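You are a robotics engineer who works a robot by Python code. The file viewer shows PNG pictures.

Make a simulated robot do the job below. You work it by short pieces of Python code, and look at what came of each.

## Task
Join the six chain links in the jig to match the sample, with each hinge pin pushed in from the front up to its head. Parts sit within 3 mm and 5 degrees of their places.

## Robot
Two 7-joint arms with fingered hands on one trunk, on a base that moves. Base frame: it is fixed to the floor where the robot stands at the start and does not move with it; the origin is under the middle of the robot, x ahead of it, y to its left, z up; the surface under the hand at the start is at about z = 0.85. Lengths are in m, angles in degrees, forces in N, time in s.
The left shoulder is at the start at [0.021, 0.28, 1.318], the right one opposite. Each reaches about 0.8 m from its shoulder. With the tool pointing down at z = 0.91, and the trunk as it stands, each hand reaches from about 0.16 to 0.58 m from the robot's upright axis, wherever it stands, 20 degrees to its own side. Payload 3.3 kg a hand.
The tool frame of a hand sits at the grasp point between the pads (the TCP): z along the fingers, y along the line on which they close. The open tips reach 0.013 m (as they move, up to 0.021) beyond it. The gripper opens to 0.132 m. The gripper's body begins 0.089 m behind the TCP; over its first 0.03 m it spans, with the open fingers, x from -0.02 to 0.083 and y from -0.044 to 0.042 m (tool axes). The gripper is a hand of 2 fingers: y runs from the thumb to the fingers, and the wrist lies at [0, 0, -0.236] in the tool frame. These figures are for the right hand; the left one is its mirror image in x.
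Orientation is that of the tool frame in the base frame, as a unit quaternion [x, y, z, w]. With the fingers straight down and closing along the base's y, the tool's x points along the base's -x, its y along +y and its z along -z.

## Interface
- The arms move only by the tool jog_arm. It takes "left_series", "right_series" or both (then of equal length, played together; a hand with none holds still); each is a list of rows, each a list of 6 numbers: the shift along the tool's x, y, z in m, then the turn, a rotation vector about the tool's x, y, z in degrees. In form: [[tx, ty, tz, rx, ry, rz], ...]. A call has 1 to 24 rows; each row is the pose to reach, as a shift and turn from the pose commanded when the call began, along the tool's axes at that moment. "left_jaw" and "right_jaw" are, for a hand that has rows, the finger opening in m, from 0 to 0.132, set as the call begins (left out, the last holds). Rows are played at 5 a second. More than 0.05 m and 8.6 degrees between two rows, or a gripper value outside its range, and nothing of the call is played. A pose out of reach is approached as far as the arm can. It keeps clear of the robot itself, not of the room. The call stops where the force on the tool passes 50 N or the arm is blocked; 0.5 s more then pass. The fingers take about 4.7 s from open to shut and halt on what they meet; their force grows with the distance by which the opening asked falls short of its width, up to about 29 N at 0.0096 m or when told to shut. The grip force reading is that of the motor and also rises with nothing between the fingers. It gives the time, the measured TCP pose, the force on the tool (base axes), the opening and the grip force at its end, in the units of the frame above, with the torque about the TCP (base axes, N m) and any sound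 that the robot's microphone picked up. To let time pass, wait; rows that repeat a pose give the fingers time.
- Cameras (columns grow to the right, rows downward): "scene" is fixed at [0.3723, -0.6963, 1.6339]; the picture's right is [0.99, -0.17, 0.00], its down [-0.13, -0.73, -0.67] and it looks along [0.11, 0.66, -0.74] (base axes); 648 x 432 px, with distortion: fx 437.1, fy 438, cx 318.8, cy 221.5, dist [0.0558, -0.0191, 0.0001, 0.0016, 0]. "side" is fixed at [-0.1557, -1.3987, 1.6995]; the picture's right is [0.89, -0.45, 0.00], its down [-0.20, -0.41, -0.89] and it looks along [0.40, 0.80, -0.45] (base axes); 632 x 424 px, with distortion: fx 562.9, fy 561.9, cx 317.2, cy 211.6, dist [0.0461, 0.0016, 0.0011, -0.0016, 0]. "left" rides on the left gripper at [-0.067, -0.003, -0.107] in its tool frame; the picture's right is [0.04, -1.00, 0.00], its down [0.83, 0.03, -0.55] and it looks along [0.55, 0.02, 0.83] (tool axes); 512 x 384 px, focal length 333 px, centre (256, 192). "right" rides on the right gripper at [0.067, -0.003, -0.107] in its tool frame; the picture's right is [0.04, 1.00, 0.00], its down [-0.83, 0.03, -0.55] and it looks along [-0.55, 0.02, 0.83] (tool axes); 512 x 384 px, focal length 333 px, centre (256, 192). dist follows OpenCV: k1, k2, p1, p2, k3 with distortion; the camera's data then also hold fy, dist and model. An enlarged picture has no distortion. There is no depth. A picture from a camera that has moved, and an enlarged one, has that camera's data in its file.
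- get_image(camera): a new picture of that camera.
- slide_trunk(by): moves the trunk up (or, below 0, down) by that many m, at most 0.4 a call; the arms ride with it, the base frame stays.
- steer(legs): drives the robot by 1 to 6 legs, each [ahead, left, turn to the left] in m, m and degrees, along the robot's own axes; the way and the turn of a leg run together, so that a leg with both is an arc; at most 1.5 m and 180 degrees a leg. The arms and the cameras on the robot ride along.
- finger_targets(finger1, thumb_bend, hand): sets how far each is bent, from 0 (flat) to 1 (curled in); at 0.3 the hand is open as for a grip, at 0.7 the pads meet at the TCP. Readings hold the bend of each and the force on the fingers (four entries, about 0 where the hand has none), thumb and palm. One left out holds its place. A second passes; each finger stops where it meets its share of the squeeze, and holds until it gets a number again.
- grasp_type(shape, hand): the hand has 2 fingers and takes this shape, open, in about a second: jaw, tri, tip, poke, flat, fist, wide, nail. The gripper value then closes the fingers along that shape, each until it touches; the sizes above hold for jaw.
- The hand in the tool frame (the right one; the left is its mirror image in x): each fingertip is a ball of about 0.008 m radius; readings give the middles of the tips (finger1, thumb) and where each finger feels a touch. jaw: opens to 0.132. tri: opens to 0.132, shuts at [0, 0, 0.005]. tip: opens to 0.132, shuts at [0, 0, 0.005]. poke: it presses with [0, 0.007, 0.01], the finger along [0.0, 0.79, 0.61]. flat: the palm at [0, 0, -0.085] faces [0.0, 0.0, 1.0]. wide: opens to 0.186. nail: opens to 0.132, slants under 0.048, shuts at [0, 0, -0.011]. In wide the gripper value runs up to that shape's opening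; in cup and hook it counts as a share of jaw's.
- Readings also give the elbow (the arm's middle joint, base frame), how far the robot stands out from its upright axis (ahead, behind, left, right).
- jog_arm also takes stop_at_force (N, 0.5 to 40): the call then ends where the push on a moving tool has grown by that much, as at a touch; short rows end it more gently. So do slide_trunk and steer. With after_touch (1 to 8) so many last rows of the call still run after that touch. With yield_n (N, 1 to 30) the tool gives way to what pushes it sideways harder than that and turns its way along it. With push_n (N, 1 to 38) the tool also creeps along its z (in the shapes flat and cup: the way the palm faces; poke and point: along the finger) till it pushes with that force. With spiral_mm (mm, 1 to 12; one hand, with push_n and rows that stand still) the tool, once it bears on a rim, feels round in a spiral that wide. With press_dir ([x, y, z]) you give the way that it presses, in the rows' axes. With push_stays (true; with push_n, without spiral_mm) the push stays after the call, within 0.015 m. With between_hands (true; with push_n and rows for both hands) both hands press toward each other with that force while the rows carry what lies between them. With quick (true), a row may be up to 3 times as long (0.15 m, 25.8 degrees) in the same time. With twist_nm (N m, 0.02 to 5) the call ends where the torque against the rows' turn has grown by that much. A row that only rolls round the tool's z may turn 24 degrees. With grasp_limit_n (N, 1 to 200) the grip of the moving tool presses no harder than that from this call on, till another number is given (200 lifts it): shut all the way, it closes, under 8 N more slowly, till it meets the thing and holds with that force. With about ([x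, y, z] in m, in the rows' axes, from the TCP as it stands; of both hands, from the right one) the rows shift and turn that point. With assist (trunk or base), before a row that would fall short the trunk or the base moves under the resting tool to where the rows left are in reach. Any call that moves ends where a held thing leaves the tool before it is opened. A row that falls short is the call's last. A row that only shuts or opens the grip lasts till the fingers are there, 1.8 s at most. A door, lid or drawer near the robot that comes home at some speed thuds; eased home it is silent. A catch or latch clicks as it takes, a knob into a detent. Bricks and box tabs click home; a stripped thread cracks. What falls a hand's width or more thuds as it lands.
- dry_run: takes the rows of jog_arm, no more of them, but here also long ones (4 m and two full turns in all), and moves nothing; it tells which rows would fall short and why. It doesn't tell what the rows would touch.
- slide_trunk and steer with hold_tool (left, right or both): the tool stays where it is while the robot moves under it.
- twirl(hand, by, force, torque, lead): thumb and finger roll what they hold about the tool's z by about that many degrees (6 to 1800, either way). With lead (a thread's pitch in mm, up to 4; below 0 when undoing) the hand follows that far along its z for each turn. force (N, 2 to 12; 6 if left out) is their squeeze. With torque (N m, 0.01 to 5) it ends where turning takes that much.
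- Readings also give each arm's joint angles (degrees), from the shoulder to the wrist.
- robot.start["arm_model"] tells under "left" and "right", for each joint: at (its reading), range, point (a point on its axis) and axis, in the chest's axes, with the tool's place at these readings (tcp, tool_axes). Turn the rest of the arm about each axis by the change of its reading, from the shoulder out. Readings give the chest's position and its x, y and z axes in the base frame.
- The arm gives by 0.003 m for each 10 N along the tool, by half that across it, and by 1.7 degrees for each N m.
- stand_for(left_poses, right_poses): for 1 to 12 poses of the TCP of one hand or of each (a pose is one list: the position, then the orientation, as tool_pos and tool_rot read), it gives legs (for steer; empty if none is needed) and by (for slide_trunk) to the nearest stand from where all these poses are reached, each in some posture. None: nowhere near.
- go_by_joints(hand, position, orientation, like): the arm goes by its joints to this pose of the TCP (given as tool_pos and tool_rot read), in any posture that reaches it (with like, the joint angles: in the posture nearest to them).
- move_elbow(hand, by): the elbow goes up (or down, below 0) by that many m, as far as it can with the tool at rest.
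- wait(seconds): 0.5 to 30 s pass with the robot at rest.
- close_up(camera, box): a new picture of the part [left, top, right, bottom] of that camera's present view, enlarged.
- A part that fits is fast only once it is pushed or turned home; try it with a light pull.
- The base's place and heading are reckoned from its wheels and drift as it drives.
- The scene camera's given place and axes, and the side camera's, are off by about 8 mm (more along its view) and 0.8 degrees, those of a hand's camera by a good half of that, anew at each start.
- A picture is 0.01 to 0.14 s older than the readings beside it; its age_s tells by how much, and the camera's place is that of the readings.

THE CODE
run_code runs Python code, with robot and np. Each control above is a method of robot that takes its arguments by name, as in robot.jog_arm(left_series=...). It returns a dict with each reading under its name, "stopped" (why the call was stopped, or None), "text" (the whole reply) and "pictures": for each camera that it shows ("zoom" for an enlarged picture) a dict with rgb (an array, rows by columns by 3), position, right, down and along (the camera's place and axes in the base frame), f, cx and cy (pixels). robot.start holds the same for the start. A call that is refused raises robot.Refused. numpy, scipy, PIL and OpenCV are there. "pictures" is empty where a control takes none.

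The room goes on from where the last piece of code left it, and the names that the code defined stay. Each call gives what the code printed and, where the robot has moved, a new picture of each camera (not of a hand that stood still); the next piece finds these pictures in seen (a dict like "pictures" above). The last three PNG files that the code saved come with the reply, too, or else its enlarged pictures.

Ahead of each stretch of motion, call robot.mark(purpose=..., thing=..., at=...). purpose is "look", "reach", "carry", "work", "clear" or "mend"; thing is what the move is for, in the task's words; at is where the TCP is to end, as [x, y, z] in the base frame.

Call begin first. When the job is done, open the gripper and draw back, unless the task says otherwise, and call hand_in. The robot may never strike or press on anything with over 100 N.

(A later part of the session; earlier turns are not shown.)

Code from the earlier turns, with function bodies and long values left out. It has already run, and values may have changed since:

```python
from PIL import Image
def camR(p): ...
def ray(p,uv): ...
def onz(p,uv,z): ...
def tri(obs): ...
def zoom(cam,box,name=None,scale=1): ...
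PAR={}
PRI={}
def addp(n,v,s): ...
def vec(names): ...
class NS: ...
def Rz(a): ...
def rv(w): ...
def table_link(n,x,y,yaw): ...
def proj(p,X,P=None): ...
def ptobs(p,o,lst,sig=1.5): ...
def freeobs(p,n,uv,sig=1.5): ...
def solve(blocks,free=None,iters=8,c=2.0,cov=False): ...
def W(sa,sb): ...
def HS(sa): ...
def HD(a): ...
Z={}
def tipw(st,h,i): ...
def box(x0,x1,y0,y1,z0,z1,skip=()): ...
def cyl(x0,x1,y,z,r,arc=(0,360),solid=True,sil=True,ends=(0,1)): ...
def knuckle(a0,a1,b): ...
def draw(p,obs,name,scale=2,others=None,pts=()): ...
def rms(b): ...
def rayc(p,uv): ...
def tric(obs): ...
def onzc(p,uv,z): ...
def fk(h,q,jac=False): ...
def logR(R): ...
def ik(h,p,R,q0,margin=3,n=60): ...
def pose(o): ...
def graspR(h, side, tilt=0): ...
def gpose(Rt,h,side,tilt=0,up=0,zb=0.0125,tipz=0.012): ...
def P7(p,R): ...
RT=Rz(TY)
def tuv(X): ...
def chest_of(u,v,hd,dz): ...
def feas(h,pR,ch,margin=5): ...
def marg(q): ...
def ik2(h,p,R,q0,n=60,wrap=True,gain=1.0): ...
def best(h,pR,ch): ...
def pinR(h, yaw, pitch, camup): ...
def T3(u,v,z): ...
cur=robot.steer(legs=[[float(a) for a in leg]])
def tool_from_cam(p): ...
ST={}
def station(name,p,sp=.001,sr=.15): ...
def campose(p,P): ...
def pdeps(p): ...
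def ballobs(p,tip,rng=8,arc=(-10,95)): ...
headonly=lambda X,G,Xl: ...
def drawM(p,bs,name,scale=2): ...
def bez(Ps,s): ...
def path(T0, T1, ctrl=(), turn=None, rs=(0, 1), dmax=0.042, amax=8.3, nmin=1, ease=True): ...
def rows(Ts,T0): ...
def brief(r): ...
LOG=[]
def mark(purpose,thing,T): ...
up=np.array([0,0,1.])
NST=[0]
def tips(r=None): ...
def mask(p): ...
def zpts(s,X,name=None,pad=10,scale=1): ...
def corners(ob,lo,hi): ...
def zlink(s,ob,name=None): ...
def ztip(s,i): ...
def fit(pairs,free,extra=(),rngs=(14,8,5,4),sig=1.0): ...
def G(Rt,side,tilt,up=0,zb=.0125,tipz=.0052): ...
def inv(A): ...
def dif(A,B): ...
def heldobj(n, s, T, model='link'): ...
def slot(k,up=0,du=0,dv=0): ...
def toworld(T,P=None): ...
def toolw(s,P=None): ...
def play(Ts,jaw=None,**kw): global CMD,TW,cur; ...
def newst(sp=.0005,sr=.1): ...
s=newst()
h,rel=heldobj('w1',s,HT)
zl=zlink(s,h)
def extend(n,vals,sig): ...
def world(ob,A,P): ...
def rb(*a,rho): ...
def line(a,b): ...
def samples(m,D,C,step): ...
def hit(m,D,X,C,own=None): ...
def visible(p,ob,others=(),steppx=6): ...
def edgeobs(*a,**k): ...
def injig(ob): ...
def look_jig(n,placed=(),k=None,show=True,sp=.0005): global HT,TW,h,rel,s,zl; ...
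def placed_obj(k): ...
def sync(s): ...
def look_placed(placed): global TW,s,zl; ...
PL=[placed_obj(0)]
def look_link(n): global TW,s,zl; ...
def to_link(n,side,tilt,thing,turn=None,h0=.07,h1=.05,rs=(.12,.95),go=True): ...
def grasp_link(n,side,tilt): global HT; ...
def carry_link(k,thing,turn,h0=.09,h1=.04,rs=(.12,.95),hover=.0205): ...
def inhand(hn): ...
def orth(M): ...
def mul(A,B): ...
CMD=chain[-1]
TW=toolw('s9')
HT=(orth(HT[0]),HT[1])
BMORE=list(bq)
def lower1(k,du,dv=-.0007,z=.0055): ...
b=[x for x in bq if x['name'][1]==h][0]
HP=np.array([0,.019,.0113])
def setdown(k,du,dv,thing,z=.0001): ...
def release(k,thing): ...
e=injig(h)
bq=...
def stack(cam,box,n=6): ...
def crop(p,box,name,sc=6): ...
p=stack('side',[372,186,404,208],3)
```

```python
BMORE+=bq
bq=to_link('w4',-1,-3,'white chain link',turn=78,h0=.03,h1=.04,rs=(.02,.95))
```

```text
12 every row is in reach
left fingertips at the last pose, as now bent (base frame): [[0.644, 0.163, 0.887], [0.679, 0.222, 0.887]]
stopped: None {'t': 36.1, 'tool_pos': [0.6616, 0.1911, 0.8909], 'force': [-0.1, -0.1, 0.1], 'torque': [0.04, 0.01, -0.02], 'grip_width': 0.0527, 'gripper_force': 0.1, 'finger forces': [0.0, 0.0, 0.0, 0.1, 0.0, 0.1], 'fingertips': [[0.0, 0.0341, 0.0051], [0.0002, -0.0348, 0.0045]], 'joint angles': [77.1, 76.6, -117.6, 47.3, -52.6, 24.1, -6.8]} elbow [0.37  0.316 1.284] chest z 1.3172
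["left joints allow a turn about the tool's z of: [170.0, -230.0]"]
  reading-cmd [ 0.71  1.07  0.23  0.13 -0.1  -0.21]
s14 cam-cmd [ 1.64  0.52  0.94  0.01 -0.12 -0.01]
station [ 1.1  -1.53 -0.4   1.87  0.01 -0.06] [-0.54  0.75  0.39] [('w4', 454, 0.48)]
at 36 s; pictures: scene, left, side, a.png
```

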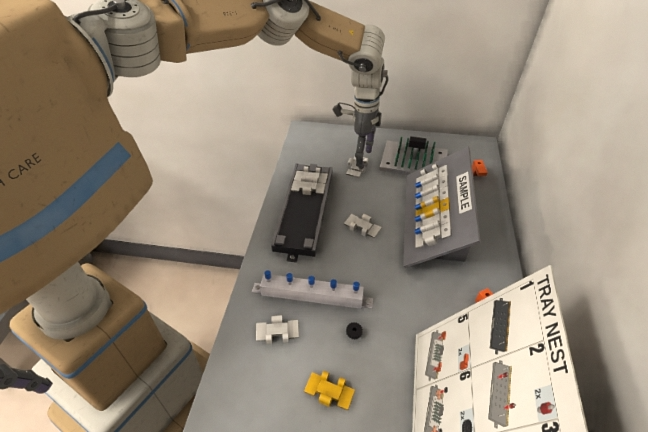

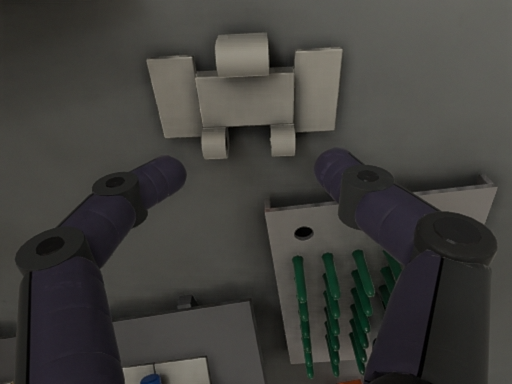

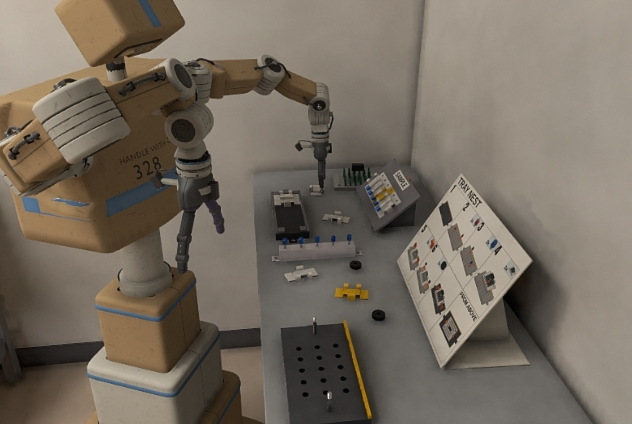

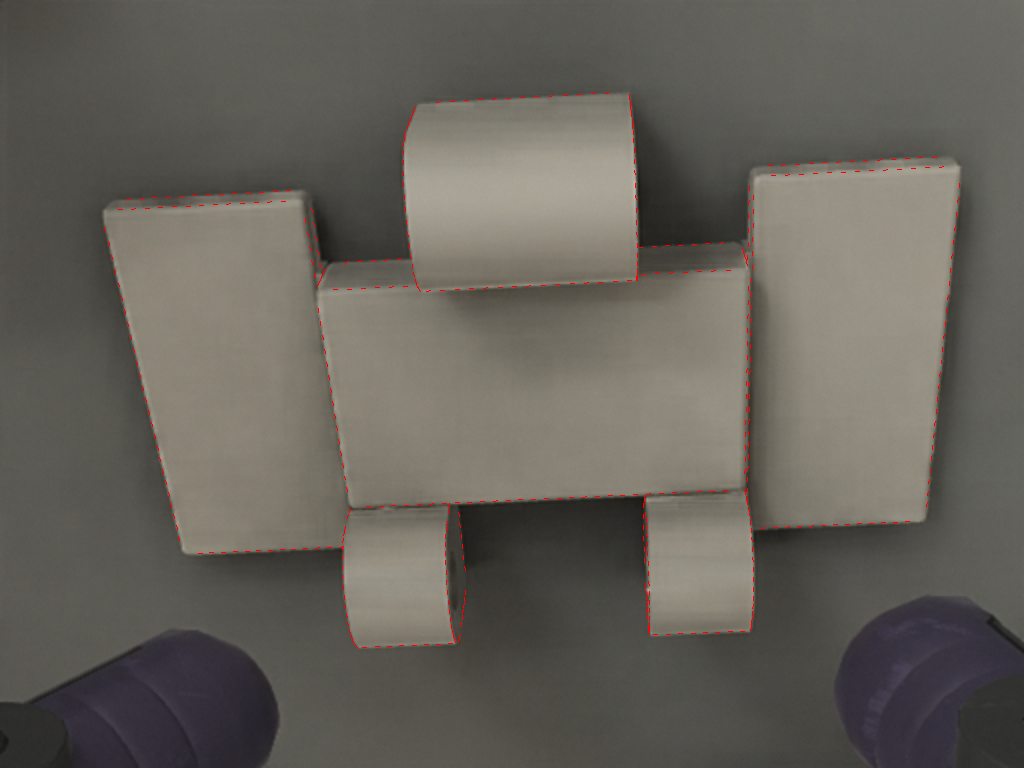

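```python
BMORE+=bq;ZB=.0134
def zbox(s,box):
    p=zoom('left',box);p['st']=s;p['balls']=Z[s]['balls'];return p
def newst(sp=.0005,sr=.12):
    NST[0]+=1;s='s%d'%NST[0];p=robot.get_image(camera='left')['pictures']['left'];p['cam']='left';station(s,p,sp,sr)
    ST[s]=CMD;p['st']=s;Z[s]=p;sync(s);mask(p);return s
def grasp_link(n,side,tilt):
    global HT
    Tg=G(pose(n),side,tilt,zb=ZB)
    play(path(TW,Tg,dmax=.01),stop_at_force=8)
    assert not cur['stopped']
    play([TW],jaw=.031,grasp_limit_n=14)
    assert .034<cur['left_grip_width']<.042 and cur['left_gripper_force']>5
    s=newst();h,rel=heldobj(n,s,mul(inv(TW),pose(n)));zl=zlink(s,h)
    b,sd=fit([(zl,h,())],[h],rngs=(12,8,5,3));print('in hand',(PAR[h]*1000).round(2),rms(b[0]),inhand(h)[:3]);HT=rel(PAR)
def look_jig(n,placed=(),show=True,sp=.0005):
    global s,h,rel,zl,HT,TW
    s=newst(sp=sp);h,rel=heldobj(n,s,HT);PRI[h]=(np.zeros(6),np.array([.0006]*3+[.02,.01,.01]));zl=zlink(s,h)
    za=zbox(s,[110,0,390,170]);zb=zbox(s,[150,170,370,384]);al=(h,'J')+tuple(placed)
    fit([(zl,h,al)],[h],rngs=(10,6,4))
    prs=[(z,ob,al) for z in (za,zb) for ob in ('J',)+tuple(placed)]
    fit(prs,[s],rngs=(14,8,5))
    for ob in placed: PRI[ob]=(PAR[ob].copy(),np.array([.0004,.0004,.005]))
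    b2,sd=fit(prs+[(zl,ob,al) for ob in al],[s,h]+list(placed),rngs=(4,3),sig=.7)
    HT=rel(PAR);TW=toolw(s)
    print('station',((PAR[s]-PRI[s][0])*1000).round(2),'in hand',(PAR[h]*1000).round(2),inhand(h)[:3],[(b['name'][1],len(b['M']),rms(b)) for b in b2])
    print('held',injig(h));[print(ob,injig(ob)[[0,1,5]]) for ob in placed]
    if show: draw(zl,al,'a.png');draw(zb,al,'b.png')
    return b2
def look_placed(placed):
    global s,zl,TW
    s=newst();n=placed[-1];zl=zlink(s,n);za=zbox(s,[110,0,390,170]);zb=zbox(s,[150,170,370,384]);al=('J',)+tuple(placed)
    fit([(z,ob,al) for z in (za,zb) for ob in al[:-1]],[s],rngs=(12,8,5))
    fit([(zl,n,al)],[n],rngs=(12,8,5))
    for ob in placed: PRI[ob]=(PAR[ob].copy(),np.array([.0004,.0004,.005]))
    b2,sd=fit([(z,ob,al) for z in (za,zb,zl) for ob in al],[s]+list(placed),rngs=(4,3),sig=.7);TW=toolw(s)
    print([(b['name'][1],len(b['M']),rms(b)) for b in b2]);[print(ob,injig(ob)[[0,1,5]]) for ob in placed]
    draw(zl,al,'a.png');return b2
def play(Ts,jaw=None,**kw):
    global TW,cur,CMD
    for i in range(0,len(Ts),24):
        seg=Ts[i:i+24];a=dict(left_series=rows(seg,TW),**kw)
        if jaw is not None and i==0: a['left_jaw']=float(jaw)
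        p0=np.array(cur['left_tool_pos']);cur=robot.jog_arm(**a);brief(cur);LOG.append((TW,seg[-1],cur));end=seg[-1]
        if cur['stopped']:
            pe=TW[1]+np.array(cur['left_tool_pos'])-p0
            cand=[(A[0]@rv(logR(A[0].T@B[0])*f),A[1]*(1-f)+B[1]*f) for A,B in zip([TW]+seg[:-1],seg) for f in np.linspace(0,1,41)]
            end=min(cand,key=lambda T:np.linalg.norm(T[1]-pe))
        CMD=mul(CMD,mul(inv(TW),end));TW=(orth(end[0]),end[1])
        if cur['stopped']: break
    return cur
grasp_link('w4',-1,-3)
carry_link(2,'white chain link',101,h0=.10,h1=.04,rs=(.08,.92),hover=.0225)
bq=look_jig('w4',PL,sp=.001)
```

```text
stopped: None {'t': 37.4, 'tool_pos': [0.662, 0.191, 0.871], 'force': [0.7, -0.1, -0.6], 'torque': [0.0, -0.02, 0.0], 'grip_width': 0.0527, 'gripper_force': 0.1, 'finger forces': [0.0, 0.0, 0.0, 0.0, 0.1, 0.0], 'fingertips': [[0.0, 0.0341, 0.0051], [0.0002, -0.0348, 0.0045]], 'joint angles': [71.1, 74.5, -117.0, 45.4, -47.3, 26.2, -3.9]} elbow [0.371 0.307 1.273] chest z 1.3172
["left joints allow a turn about the tool's z of: [180.0, -210.0]"]
stopped: None {'t': 38.7, 'tool_pos': [0.6618, 0.1914, 0.8709], 'force': [0.7, -0.1, 0.0], 'torque': [-0.03, 0.0, -0.02], 'grip_width': 0.0373, 'gripper_force': 13.8, 'finger forces': [15.5, 0.0, 0.0, 0.0, 13.8, 0.0], 'fingertips': [[0.0001, 0.0259, 0.0047], [-0.0004, -0.0261, 0.0043]], 'joint angles': [71.0, 74.4, -117.0, 45.1, -47.4, 26.4, -3.6]} elbow [0.374 0.31  1.271] chest z 1.3172
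['left_mean force: [0.02, 0.08, 0.1]', 'left_touch: [[-0.0004, 0.0215, 0.0051], [0.0006, -0.0222, 0.0042]]', "left joints allow a turn about the tool's z of: [180.0, -210.0]"]
in hand [ 0.29  0.86  0.45 42.45  4.54 -3.12] 0.34 [-0.41 18.72 12.16]
15 every row is in reach
left fingertips at the last pose, as now bent (base frame): [[0.514, 0.09, 0.908], [0.465, 0.107, 0.909]]
stopped: None {'t': 42.1, 'tool_pos': [0.4889, 0.0988, 0.9128], 'force': [-0.9, -0.4, -0.4], 'torque': [0.01, -0.04, 0.04], 'grip_width': 0.0372, 'gripper_force': 13.6, 'finger forces': [17.2, 0.0, 0.0, 0.0, 14.7, 0.0], 'fingertips': [[0.0001, 0.0259, 0.0047], [-0.0004, -0.0261, 0.0043]], 'joint angles': [90.6, 97.8, -116.4, 115.2, -66.1, -11.7, 130.1]} elbow [0.287 0.372 1.305] chest z 1.3162
['left_touch: [[0.0002, 0.0219, 0.0046], [0.0, -0.0219, 0.0039]]', "left joints allow a turn about the tool's z of: [300.0, -40.0]"]
station [ 0.15  0.2   0.95  1.9  -0.69  1.47] in hand [ 0.01  0.28 -0.5  39.49 -2.42 -1.2 ] [-0.41 18.93 11.92] [('J', 106, 0.64), ('k0', 18, 0.64), ('k1', 80, 0.65), ('J', 270, 0.35), ('k0', 190, 0.58), ('k1', 102, 0.68), ('w4_s16', 384, 0.55), ('J', 89, 0.43), ('k0', 25, 0.79), ('k1', 99, 0.6)]
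held [ 0.11 19.55 22.92  2.38 -0.14  0.02]
k0 [-0.22 95.25  0.01]
k1 [-0.38 57.   -0.23]
at 42 s; pictures: scene, left, side, a.png, b.png
```

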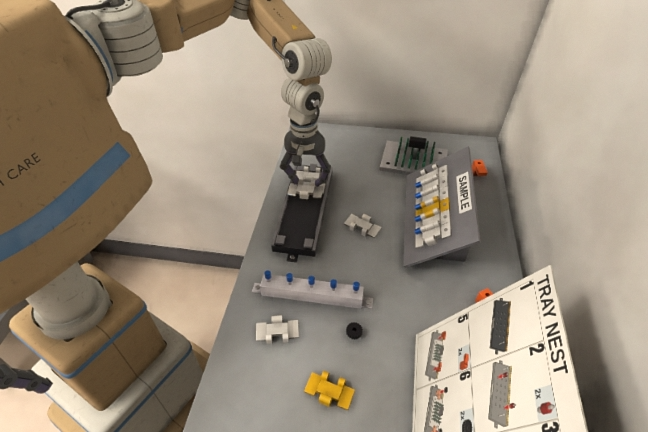

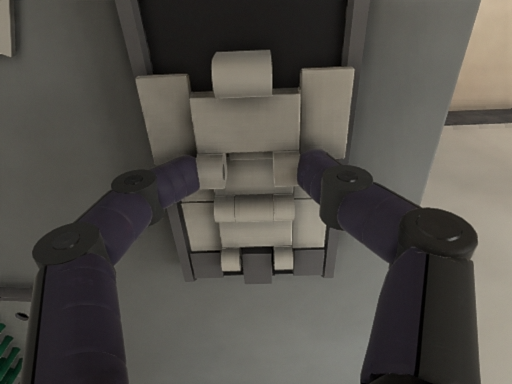

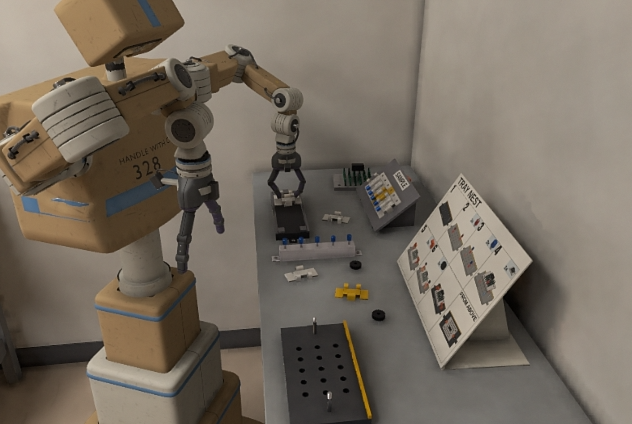

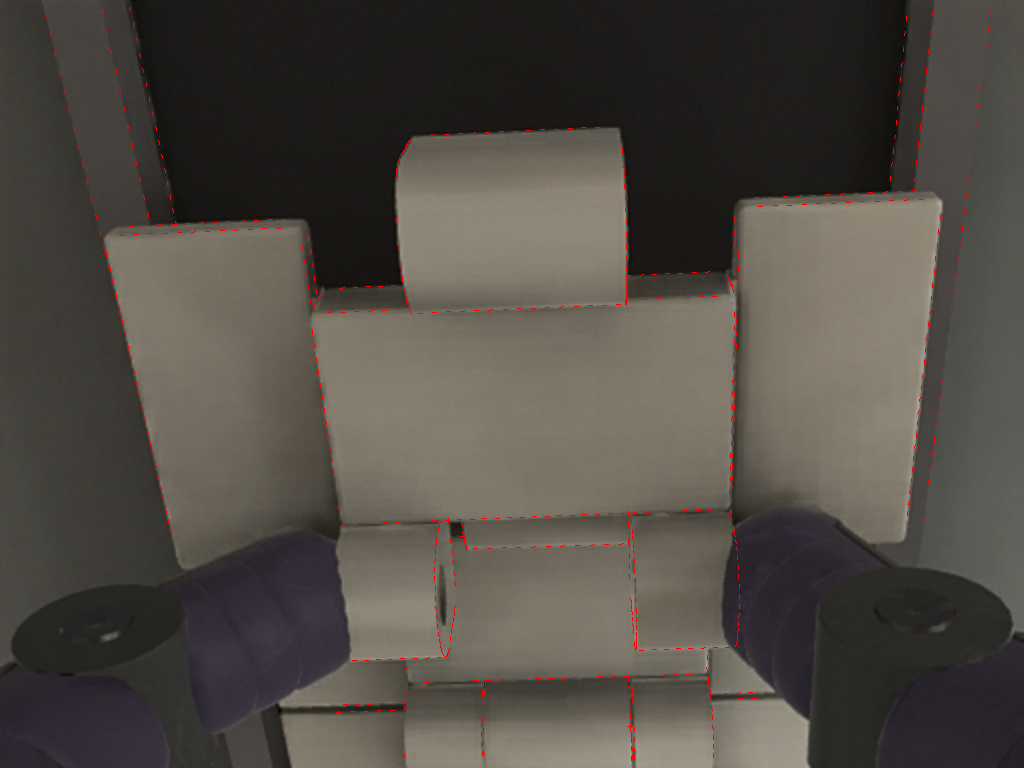

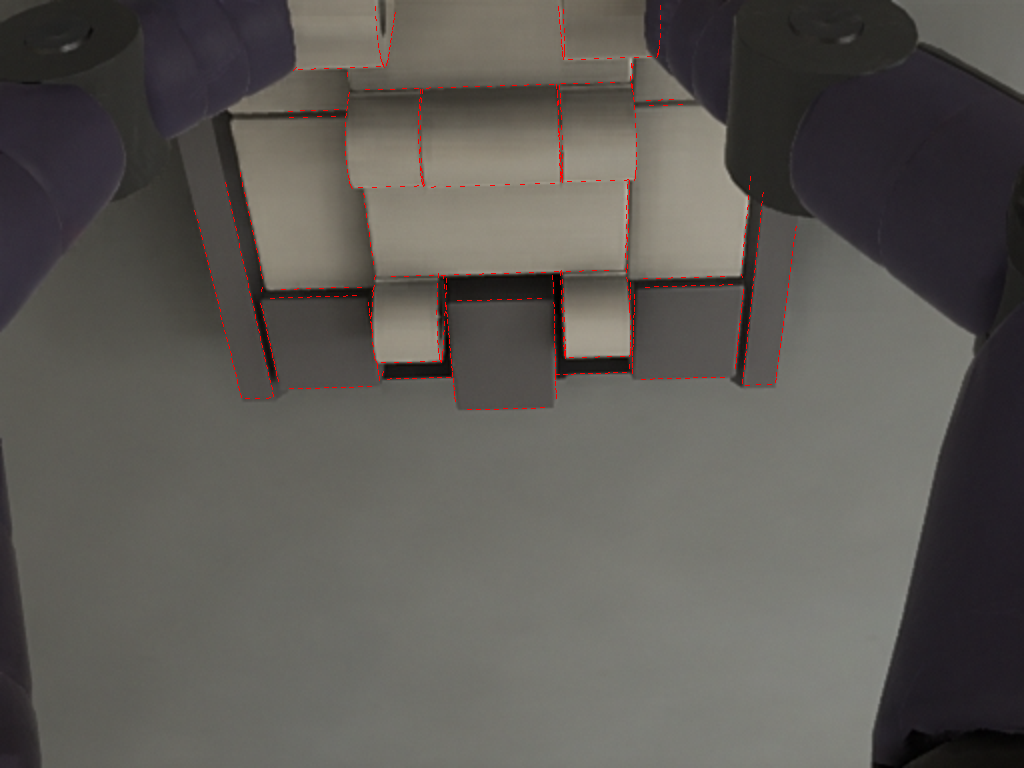

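```python
def frozen(bs):
    return [b for b in bs if not b['name'][1].startswith('k')]
BMORE=frozen(BMORE+bq)
lower1(2,-.00035,dv=-.0006)
bq=look_jig('w4',PL)
```

```text
stopped: None {'t': 43.7, 'tool_pos': [0.4893, 0.0993, 0.8961], 'force': [0.3, 0.6, 0.2], 'torque': [-0.01, -0.01, 0.0], 'grip_width': 0.0372, 'gripper_force': 14.0, 'finger forces': [17.3, 0.1, 0.0, 0.0, 14.6, 0.1], 'fingertips': [[0.0001, 0.0259, 0.0047], [-0.0004, -0.0261, 0.0043]], 'joint angles': [88.4, 97.3, -119.5, 111.9, -59.2, -9.8, 126.4]} elbow [0.285 0.367 1.304] chest z 1.3162
['left_touch: [[-0.0005, 0.0219, 0.0061], [0.0006, -0.0217, 0.0038]]', "left joints allow a turn about the tool's z of: [300.0, -40.0]"]
station [-0.29 -0.97  0.51 -2.08  1.46  0.38] in hand [ 0.03 -0.   -0.02 -2.03 -0.56 -0.64] [-0.45 18.9  11.98] [('J', 130, 1.47), ('k1', 60, 0.55), ('J', 305, 0.41), ('k0', 221, 0.47), ('k1', 171, 0.7), ('w4_s17', 381, 0.54), ('J', 114, 1.71), ('k1', 73, 0.53)]
held [-0.27 17.34  6.04 -0.26  0.01 -0.01]
k0 [-0.28 95.23 -0.03]
k1 [-0.33 56.96 -0.23]
at 44 s; pictures: scene, left, side, a.png, b.png
```

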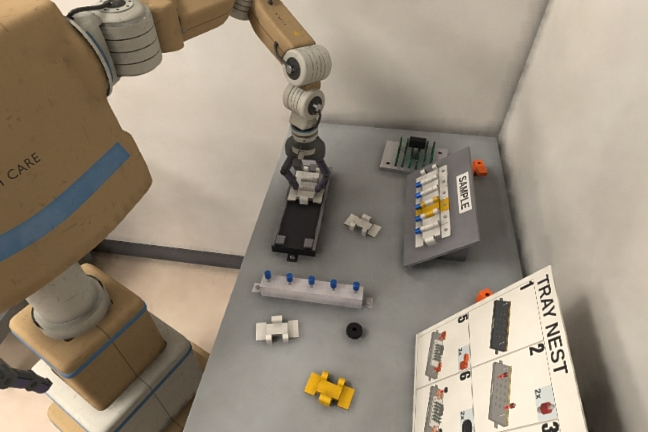

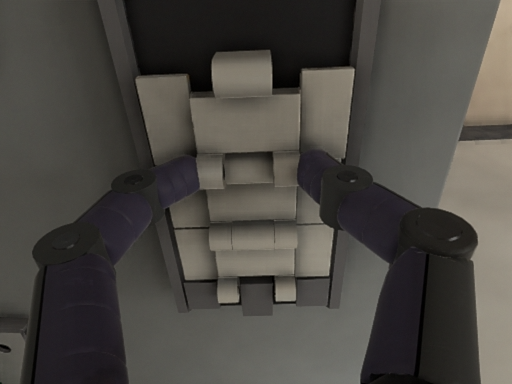

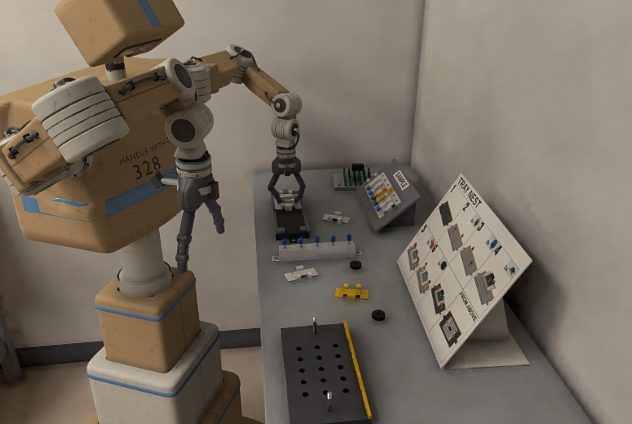

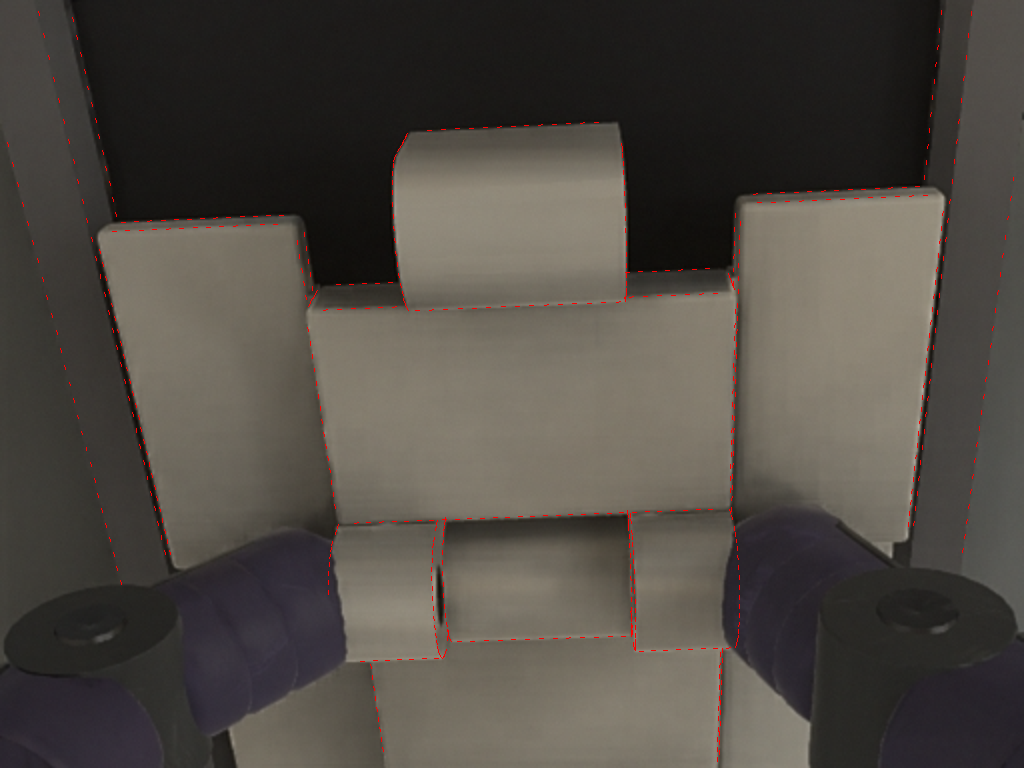

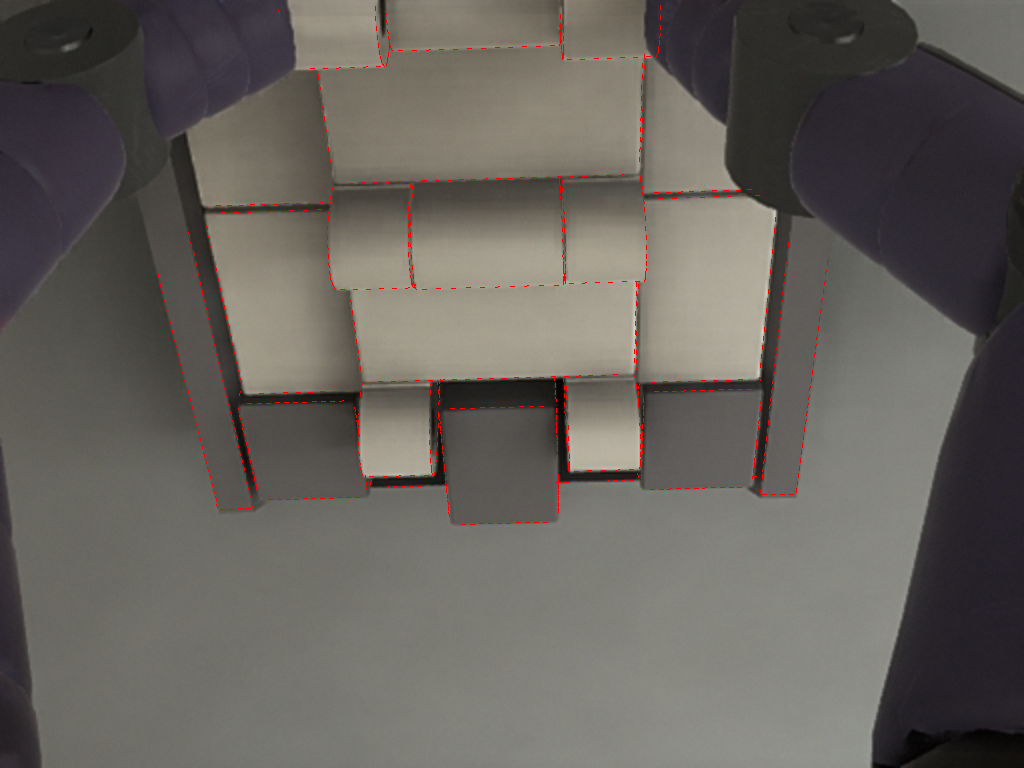

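```python
setdown(2,-.0002,0,'white chain link',z=.0012)
bq=look_jig('w4',PL,show=False);e=injig(h)
if abs(e[1]-19)<.6 and e[2]<2.3: bq=release(2,'white chain link')
```

```text
stopped: None {'t': 44.4, 'tool_pos': [0.4894, 0.1004, 0.8904], 'force': [0.5, 1.1, -0.6], 'torque': [0.0, 0.02, 0.01], 'grip_width': 0.0372, 'gripper_force': 14.0, 'finger forces': [17.3, 0.0, 0.0, 0.0, 14.6, 0.0], 'fingertips': [[0.0001, 0.0259, 0.0047], [-0.0004, -0.0261, 0.0043]], 'joint angles': [87.7, 96.8, -120.3, 111.1, -57.6, -9.7, 125.7]} elbow [0.289 0.366 1.304] chest z 1.3162
['left_touch: [[-0.0003, 0.0223, 0.0059], [0.0001, -0.0222, 0.0043]]', "left joints allow a turn about the tool's z of: [290.0, -40.0]"]
station [-0.41 -0.57 -0.32 -1.2   0.78 -1.93] in hand [-0.    0.02  0.04  5.35  0.98 -0.07] [-0.46 18.95 11.83] [('J', 128, 0.56), ('k1', 63, 0.55), ('J', 317, 0.4), ('k0', 229, 0.54), ('k1', 175, 0.65), ('w4_s18', 379, 0.43), ('J', 119, 0.35), ('k1', 77, 0.5)]
held [-0.44 18.31  0.95  0.23  0.08 -0.11]
k0 [-0.3  95.1  -0.02]
k1 [-0.4  56.74 -0.31]
at 44 s; pictures: scene, left, side, 169_zoom.png, 170_zoom.png, 171_zoom.png
```

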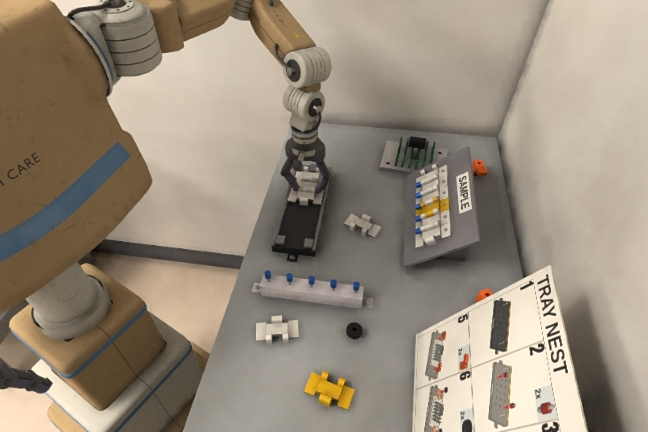

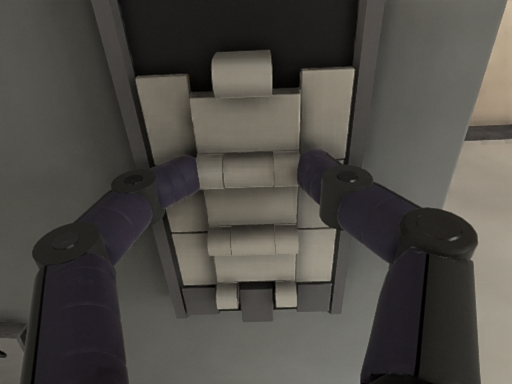

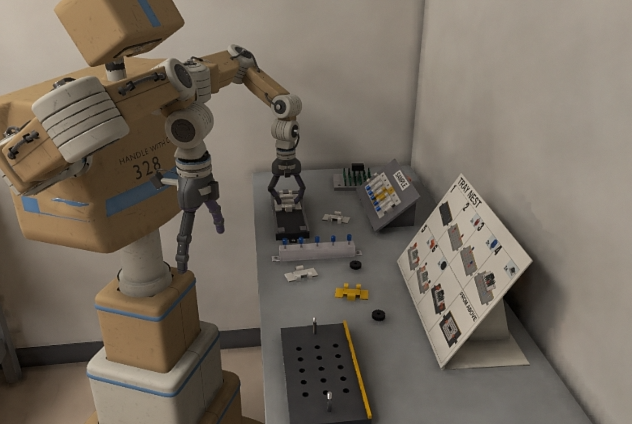

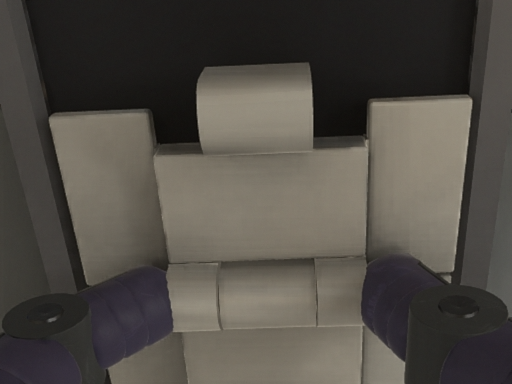

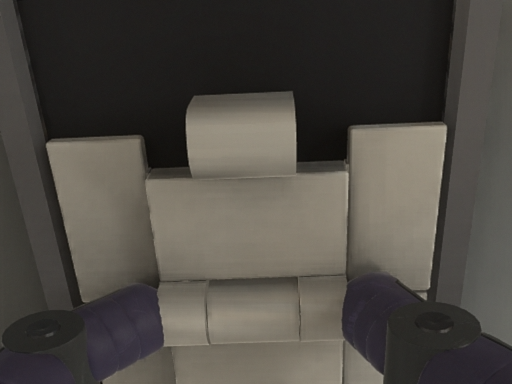

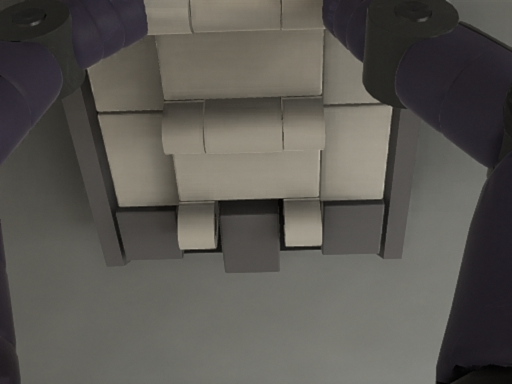

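```python
U,V=RT[:,0],RT[:,1]
play([(TW[0],TW[1]+V*.0008+U*.0002+up*.0003)])
bq=release(2,'white chain link')
```

```text
stopped: None {'t': 45.1, 'tool_pos': [0.4898, 0.1009, 0.8903], 'force': [0.7, -0.7, -0.4], 'torque': [0.02, 0.01, 0.0], 'grip_width': 0.0372, 'gripper_force': 13.9, 'finger forces': [17.3, 0.1, 0.1, 0.0, 14.7, 0.0], 'fingertips': [[0.0001, 0.0259, 0.0047], [-0.0004, -0.0261, 0.0043]], 'joint angles': [87.7, 96.8, -120.3, 110.9, -57.5, -9.7, 125.6]} elbow [0.289 0.366 1.304] chest z 1.3162
['left_touch: [[0.0006, 0.0223, 0.0059], [-0.0005, -0.0221, 0.0038]]', "left joints allow a turn about the tool's z of: [290.0, -40.0]"]
stopped: None {'t': 46.1, 'tool_pos': [0.4899, 0.1008, 0.8904], 'force': [-0.4, -0.1, -0.3], 'torque': [0.0, -0.02, 0.03], 'grip_width': 0.0521, 'gripper_force': 0.0, 'finger forces': [0.0, 0.0, 0.0, 0.1, 0.1, 0.0], 'fingertips': [[0.0006, 0.0341, 0.0054], [0.0001, -0.0333, 0.0045]], 'joint angles': [87.7, 96.8, -120.2, 110.9, -57.5, -9.6, 125.6]} elbow [0.289 0.366 1.304] chest z 1.3162
['left_mean force: [-0.01, -0.07, 0.17]', "left joints allow a turn about the tool's z of: [290.0, -40.0]"]
[('J', 115, 0.6), ('k1', 63, 0.53), ('k2', 368, 0.57), ('J', 334, 0.62), ('k0', 231, 0.38), ('k1', 180, 0.57), ('k2', 44, 0.56), ('J', 104, 0.69), ('k1', 72, 0.49), ('k2', 397, 0.58)]
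k0 [-0.29 95.05 -0.06]
k1 [-0.36 57.08 -0.11]
k2 [-0.05 19.57  0.04]
at 46 s; pictures: scene, left, side, a.png
```

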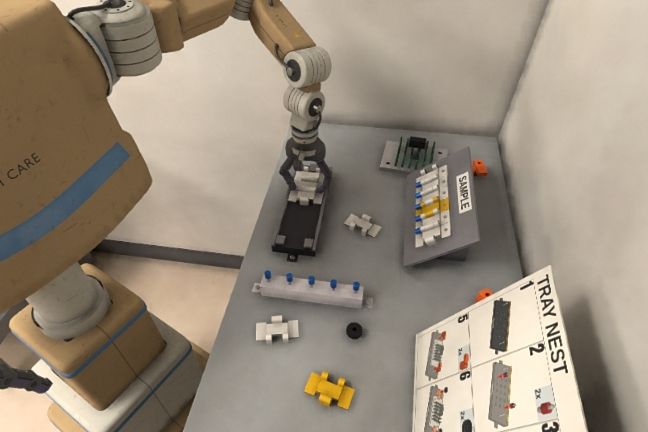

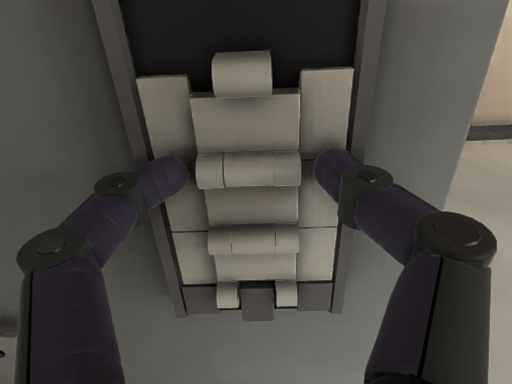

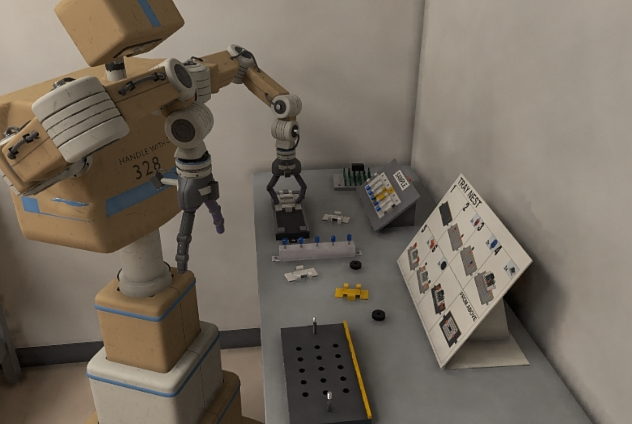

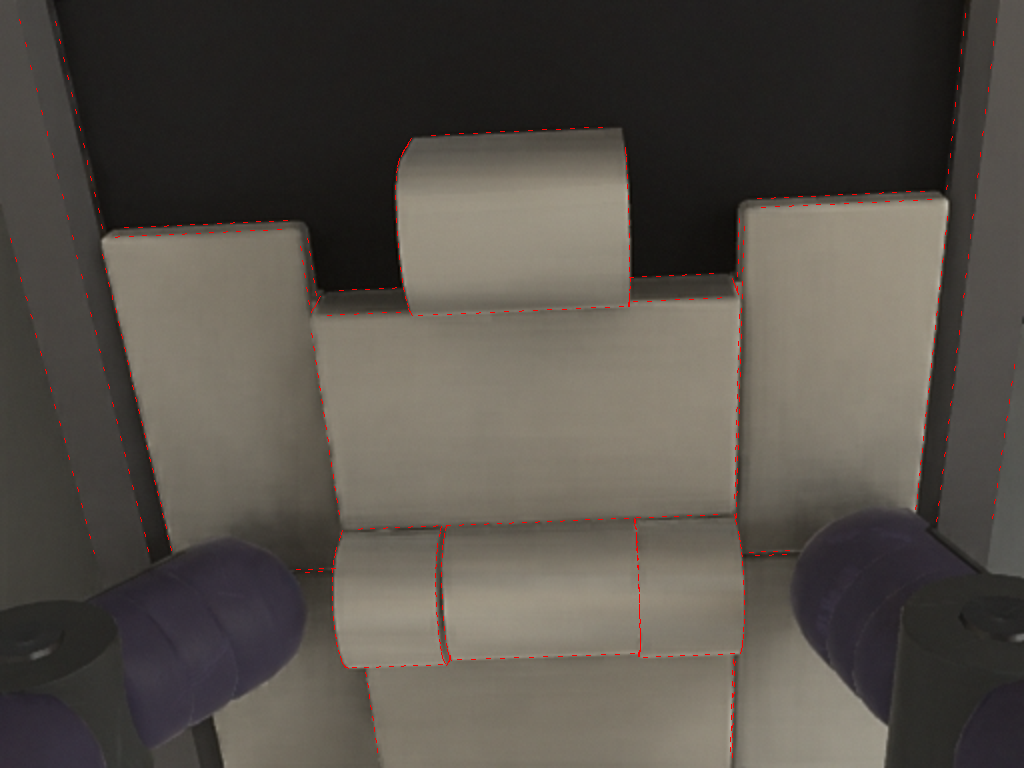

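```python
def rackclear(Ts):
    P=np.array([RT.T@t[1] for t in Ts]);P=np.array([np.interp(np.linspace(0,len(P)-1,300),np.arange(len(P)),P[:,i]) for i in range(3)]).T
    m=np.abs(P[:,1]+.025)<.07;return None if not m.any() else round(P[m,2].min()-.914,3)
T1=G(pose('ye'),-1,15,up=.022,zb=ZB);Tl=(TW[0],TW[1]+up*.014);c=rackclear(path(Tl,T1,ctrl=[Tl[1]+up*.07,T1[1]+up*.11]));print(c);assert c>.035
bq=to_link('ye',-1,15,'yellow chain link',turn=-13,h0=.07,h1=.11,rs=(.05,.9))
```

```text
0.043
15 every row is in reach
left fingertips at the last pose, as now bent (base frame): [[0.49, -0.39, 0.883], [0.433, -0.353, 0.884]]
stopped: None {'t': 50.2, 'tool_pos': [0.4621, -0.3701, 0.8888], 'force': [0.5, -0.2, 0.0], 'torque': [-0.02, 0.0, 0.0], 'grip_width': 0.0521, 'gripper_force': 0.0, 'finger forces': [0.0, 0.0, 0.0, 0.1, 0.0, 0.0], 'fingertips': [[0.0006, 0.0341, 0.0054], [0.0001, -0.0333, 0.0045]], 'joint angles': [81.7, 16.4, -110.9, 57.6, -53.3, 12.9, 147.3]} elbow [0.453 0.031 1.263] chest z 1.3193
["left joints allow a turn about the tool's z of: [340.0, -210.0]"]
station [ 1.66 -1.73 -1.5  -0.21 -1.96  2.8 ] [-0.25 -0.44 -4.59] [('ye', 496, 0.74)]
at 50 s; pictures: scene, left, side, a.png
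```

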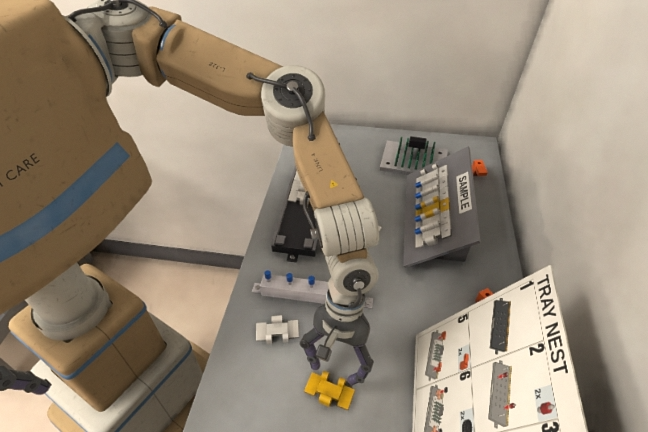

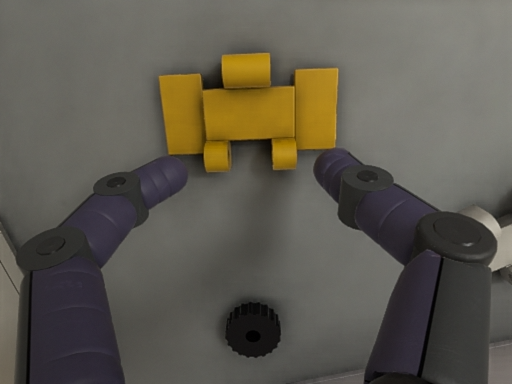

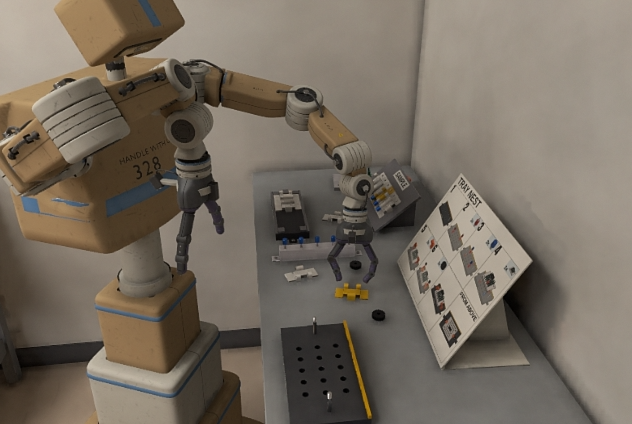

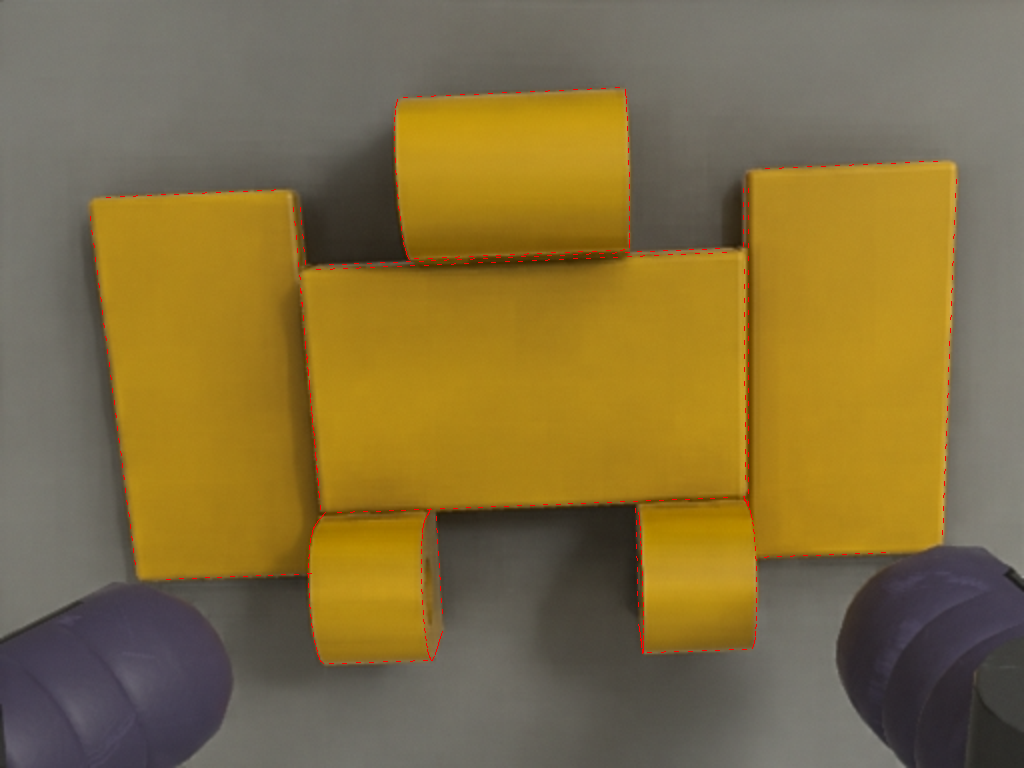

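```python
BMORE+=bq
grasp_link('ye',-1,15)
T1=mul(slot(3,.0225),inv(HT));c=rackclear(path(TW,T1,ctrl=[TW[1]+up*.16,T1[1]+up*.06]));print(c);assert c>.035
carry_link(3,'yellow chain link',13,h0=.16,h1=.06,rs=(.08,.92),hover=.0225)
bq=look_jig('ye',PL,sp=.001)
```

```text
stopped: None {'t': 51.5, 'tool_pos': [0.4606, -0.3708, 0.8693], 'force': [-0.2, 0.1, 0.2], 'torque': [0.05, 0.02, -0.02], 'grip_width': 0.0521, 'gripper_force': 0.0, 'finger forces': [0.1, 0.1, 0.0, 0.0, 0.1, 0.0], 'fingertips': [[0.0006, 0.0341, 0.0054], [0.0001, -0.0333, 0.0045]], 'joint angles': [79.2, 14.4, -111.9, 53.1, -51.5, 13.9, 145.2]} elbow [0.451 0.022 1.252] chest z 1.3193
["left joints allow a turn about the tool's z of: [340.0, -180.0]"]
stopped: None {'t': 52.8, 'tool_pos': [0.461, -0.3711, 0.8695], 'force': [-0.5, 0.3, -1.6], 'torque': [-0.02, 0.01, 0.03], 'grip_width': 0.0372, 'gripper_force': 14.1, 'finger forces': [15.6, 0.1, 0.0, 0.0, 14.1, 0.0], 'fingertips': [[-0.0006, 0.0247, 0.0046], [0.0001, -0.027, 0.0043]], 'joint angles': [79.2, 14.3, -111.9, 52.9, -51.5, 14.0, 145.2]} elbow [0.451 0.023 1.253] chest z 1.3193
['left_mean force: [-0.07, -0.01, 0.09]', 'left_touch: [[-0.0003, 0.0215, 0.0057], [0.0003, -0.0222, 0.0044]]', "left joints allow a turn about the tool's z of: [340.0, -180.0]"]
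in hand [-0.45 -0.48  1.18 -3.51  3.54 -3.96] 0.45 [ 0.33 19.49 12.29]
0.05
13 every row is in reach
left fingertips at the last pose, as now bent (base frame): [[0.502, 0.055, 0.909], [0.453, 0.073, 0.91]]
stopped: None {'t': 55.9, 'tool_pos': [0.4782, 0.0657, 0.9145], 'force': [-0.7, -0.2, -0.3], 'torque': [0.01, 0.01, 0.0], 'grip_width': 0.0369, 'gripper_force': 13.6, 'finger forces': [17.4, 0.0, 0.0, 0.0, 15.3, 0.0], 'fingertips': [[-0.0006, 0.0247, 0.0046], [0.0001, -0.027, 0.0043]], 'joint angles': [91.0, 101.9, -118.3, 110.8, -56.3, 2.8, 121.0]} elbow [0.266 0.374 1.302] chest z 1.3181
['left_touch: [[0.0002, 0.0227, 0.0057], [0.0001, -0.0231, 0.0052]]', "left joints allow a turn about the tool's z of: [290.0, -50.0]"]
station [ 0.31  0.21  0.96  2.13  2.68 -2.65] in hand [  0.03  -0.2    0.45 -14.12  -1.77   2.29] [ 0.37 19.52 12.12] [('J', 129, 0.68), ('k2', 60, 0.68), ('J', 351, 0.43), ('k0', 211, 0.41), ('k1', 218, 0.61), ('k2', 134, 0.69), ('ye_s22', 438, 0.71), ('J', 91, 0.81), ('k2', 67, 0.54)]
held [  0.14 -18.88  23.89  -0.74   0.09  -0.02]
k0 [-0.29 95.1   0.06]
k1 [-0.41 57.15 -0.1 ]
k2 [-0.11 19.65  0.05]
at 56 s; pictures: scene, left, side, a.png, b.png
```

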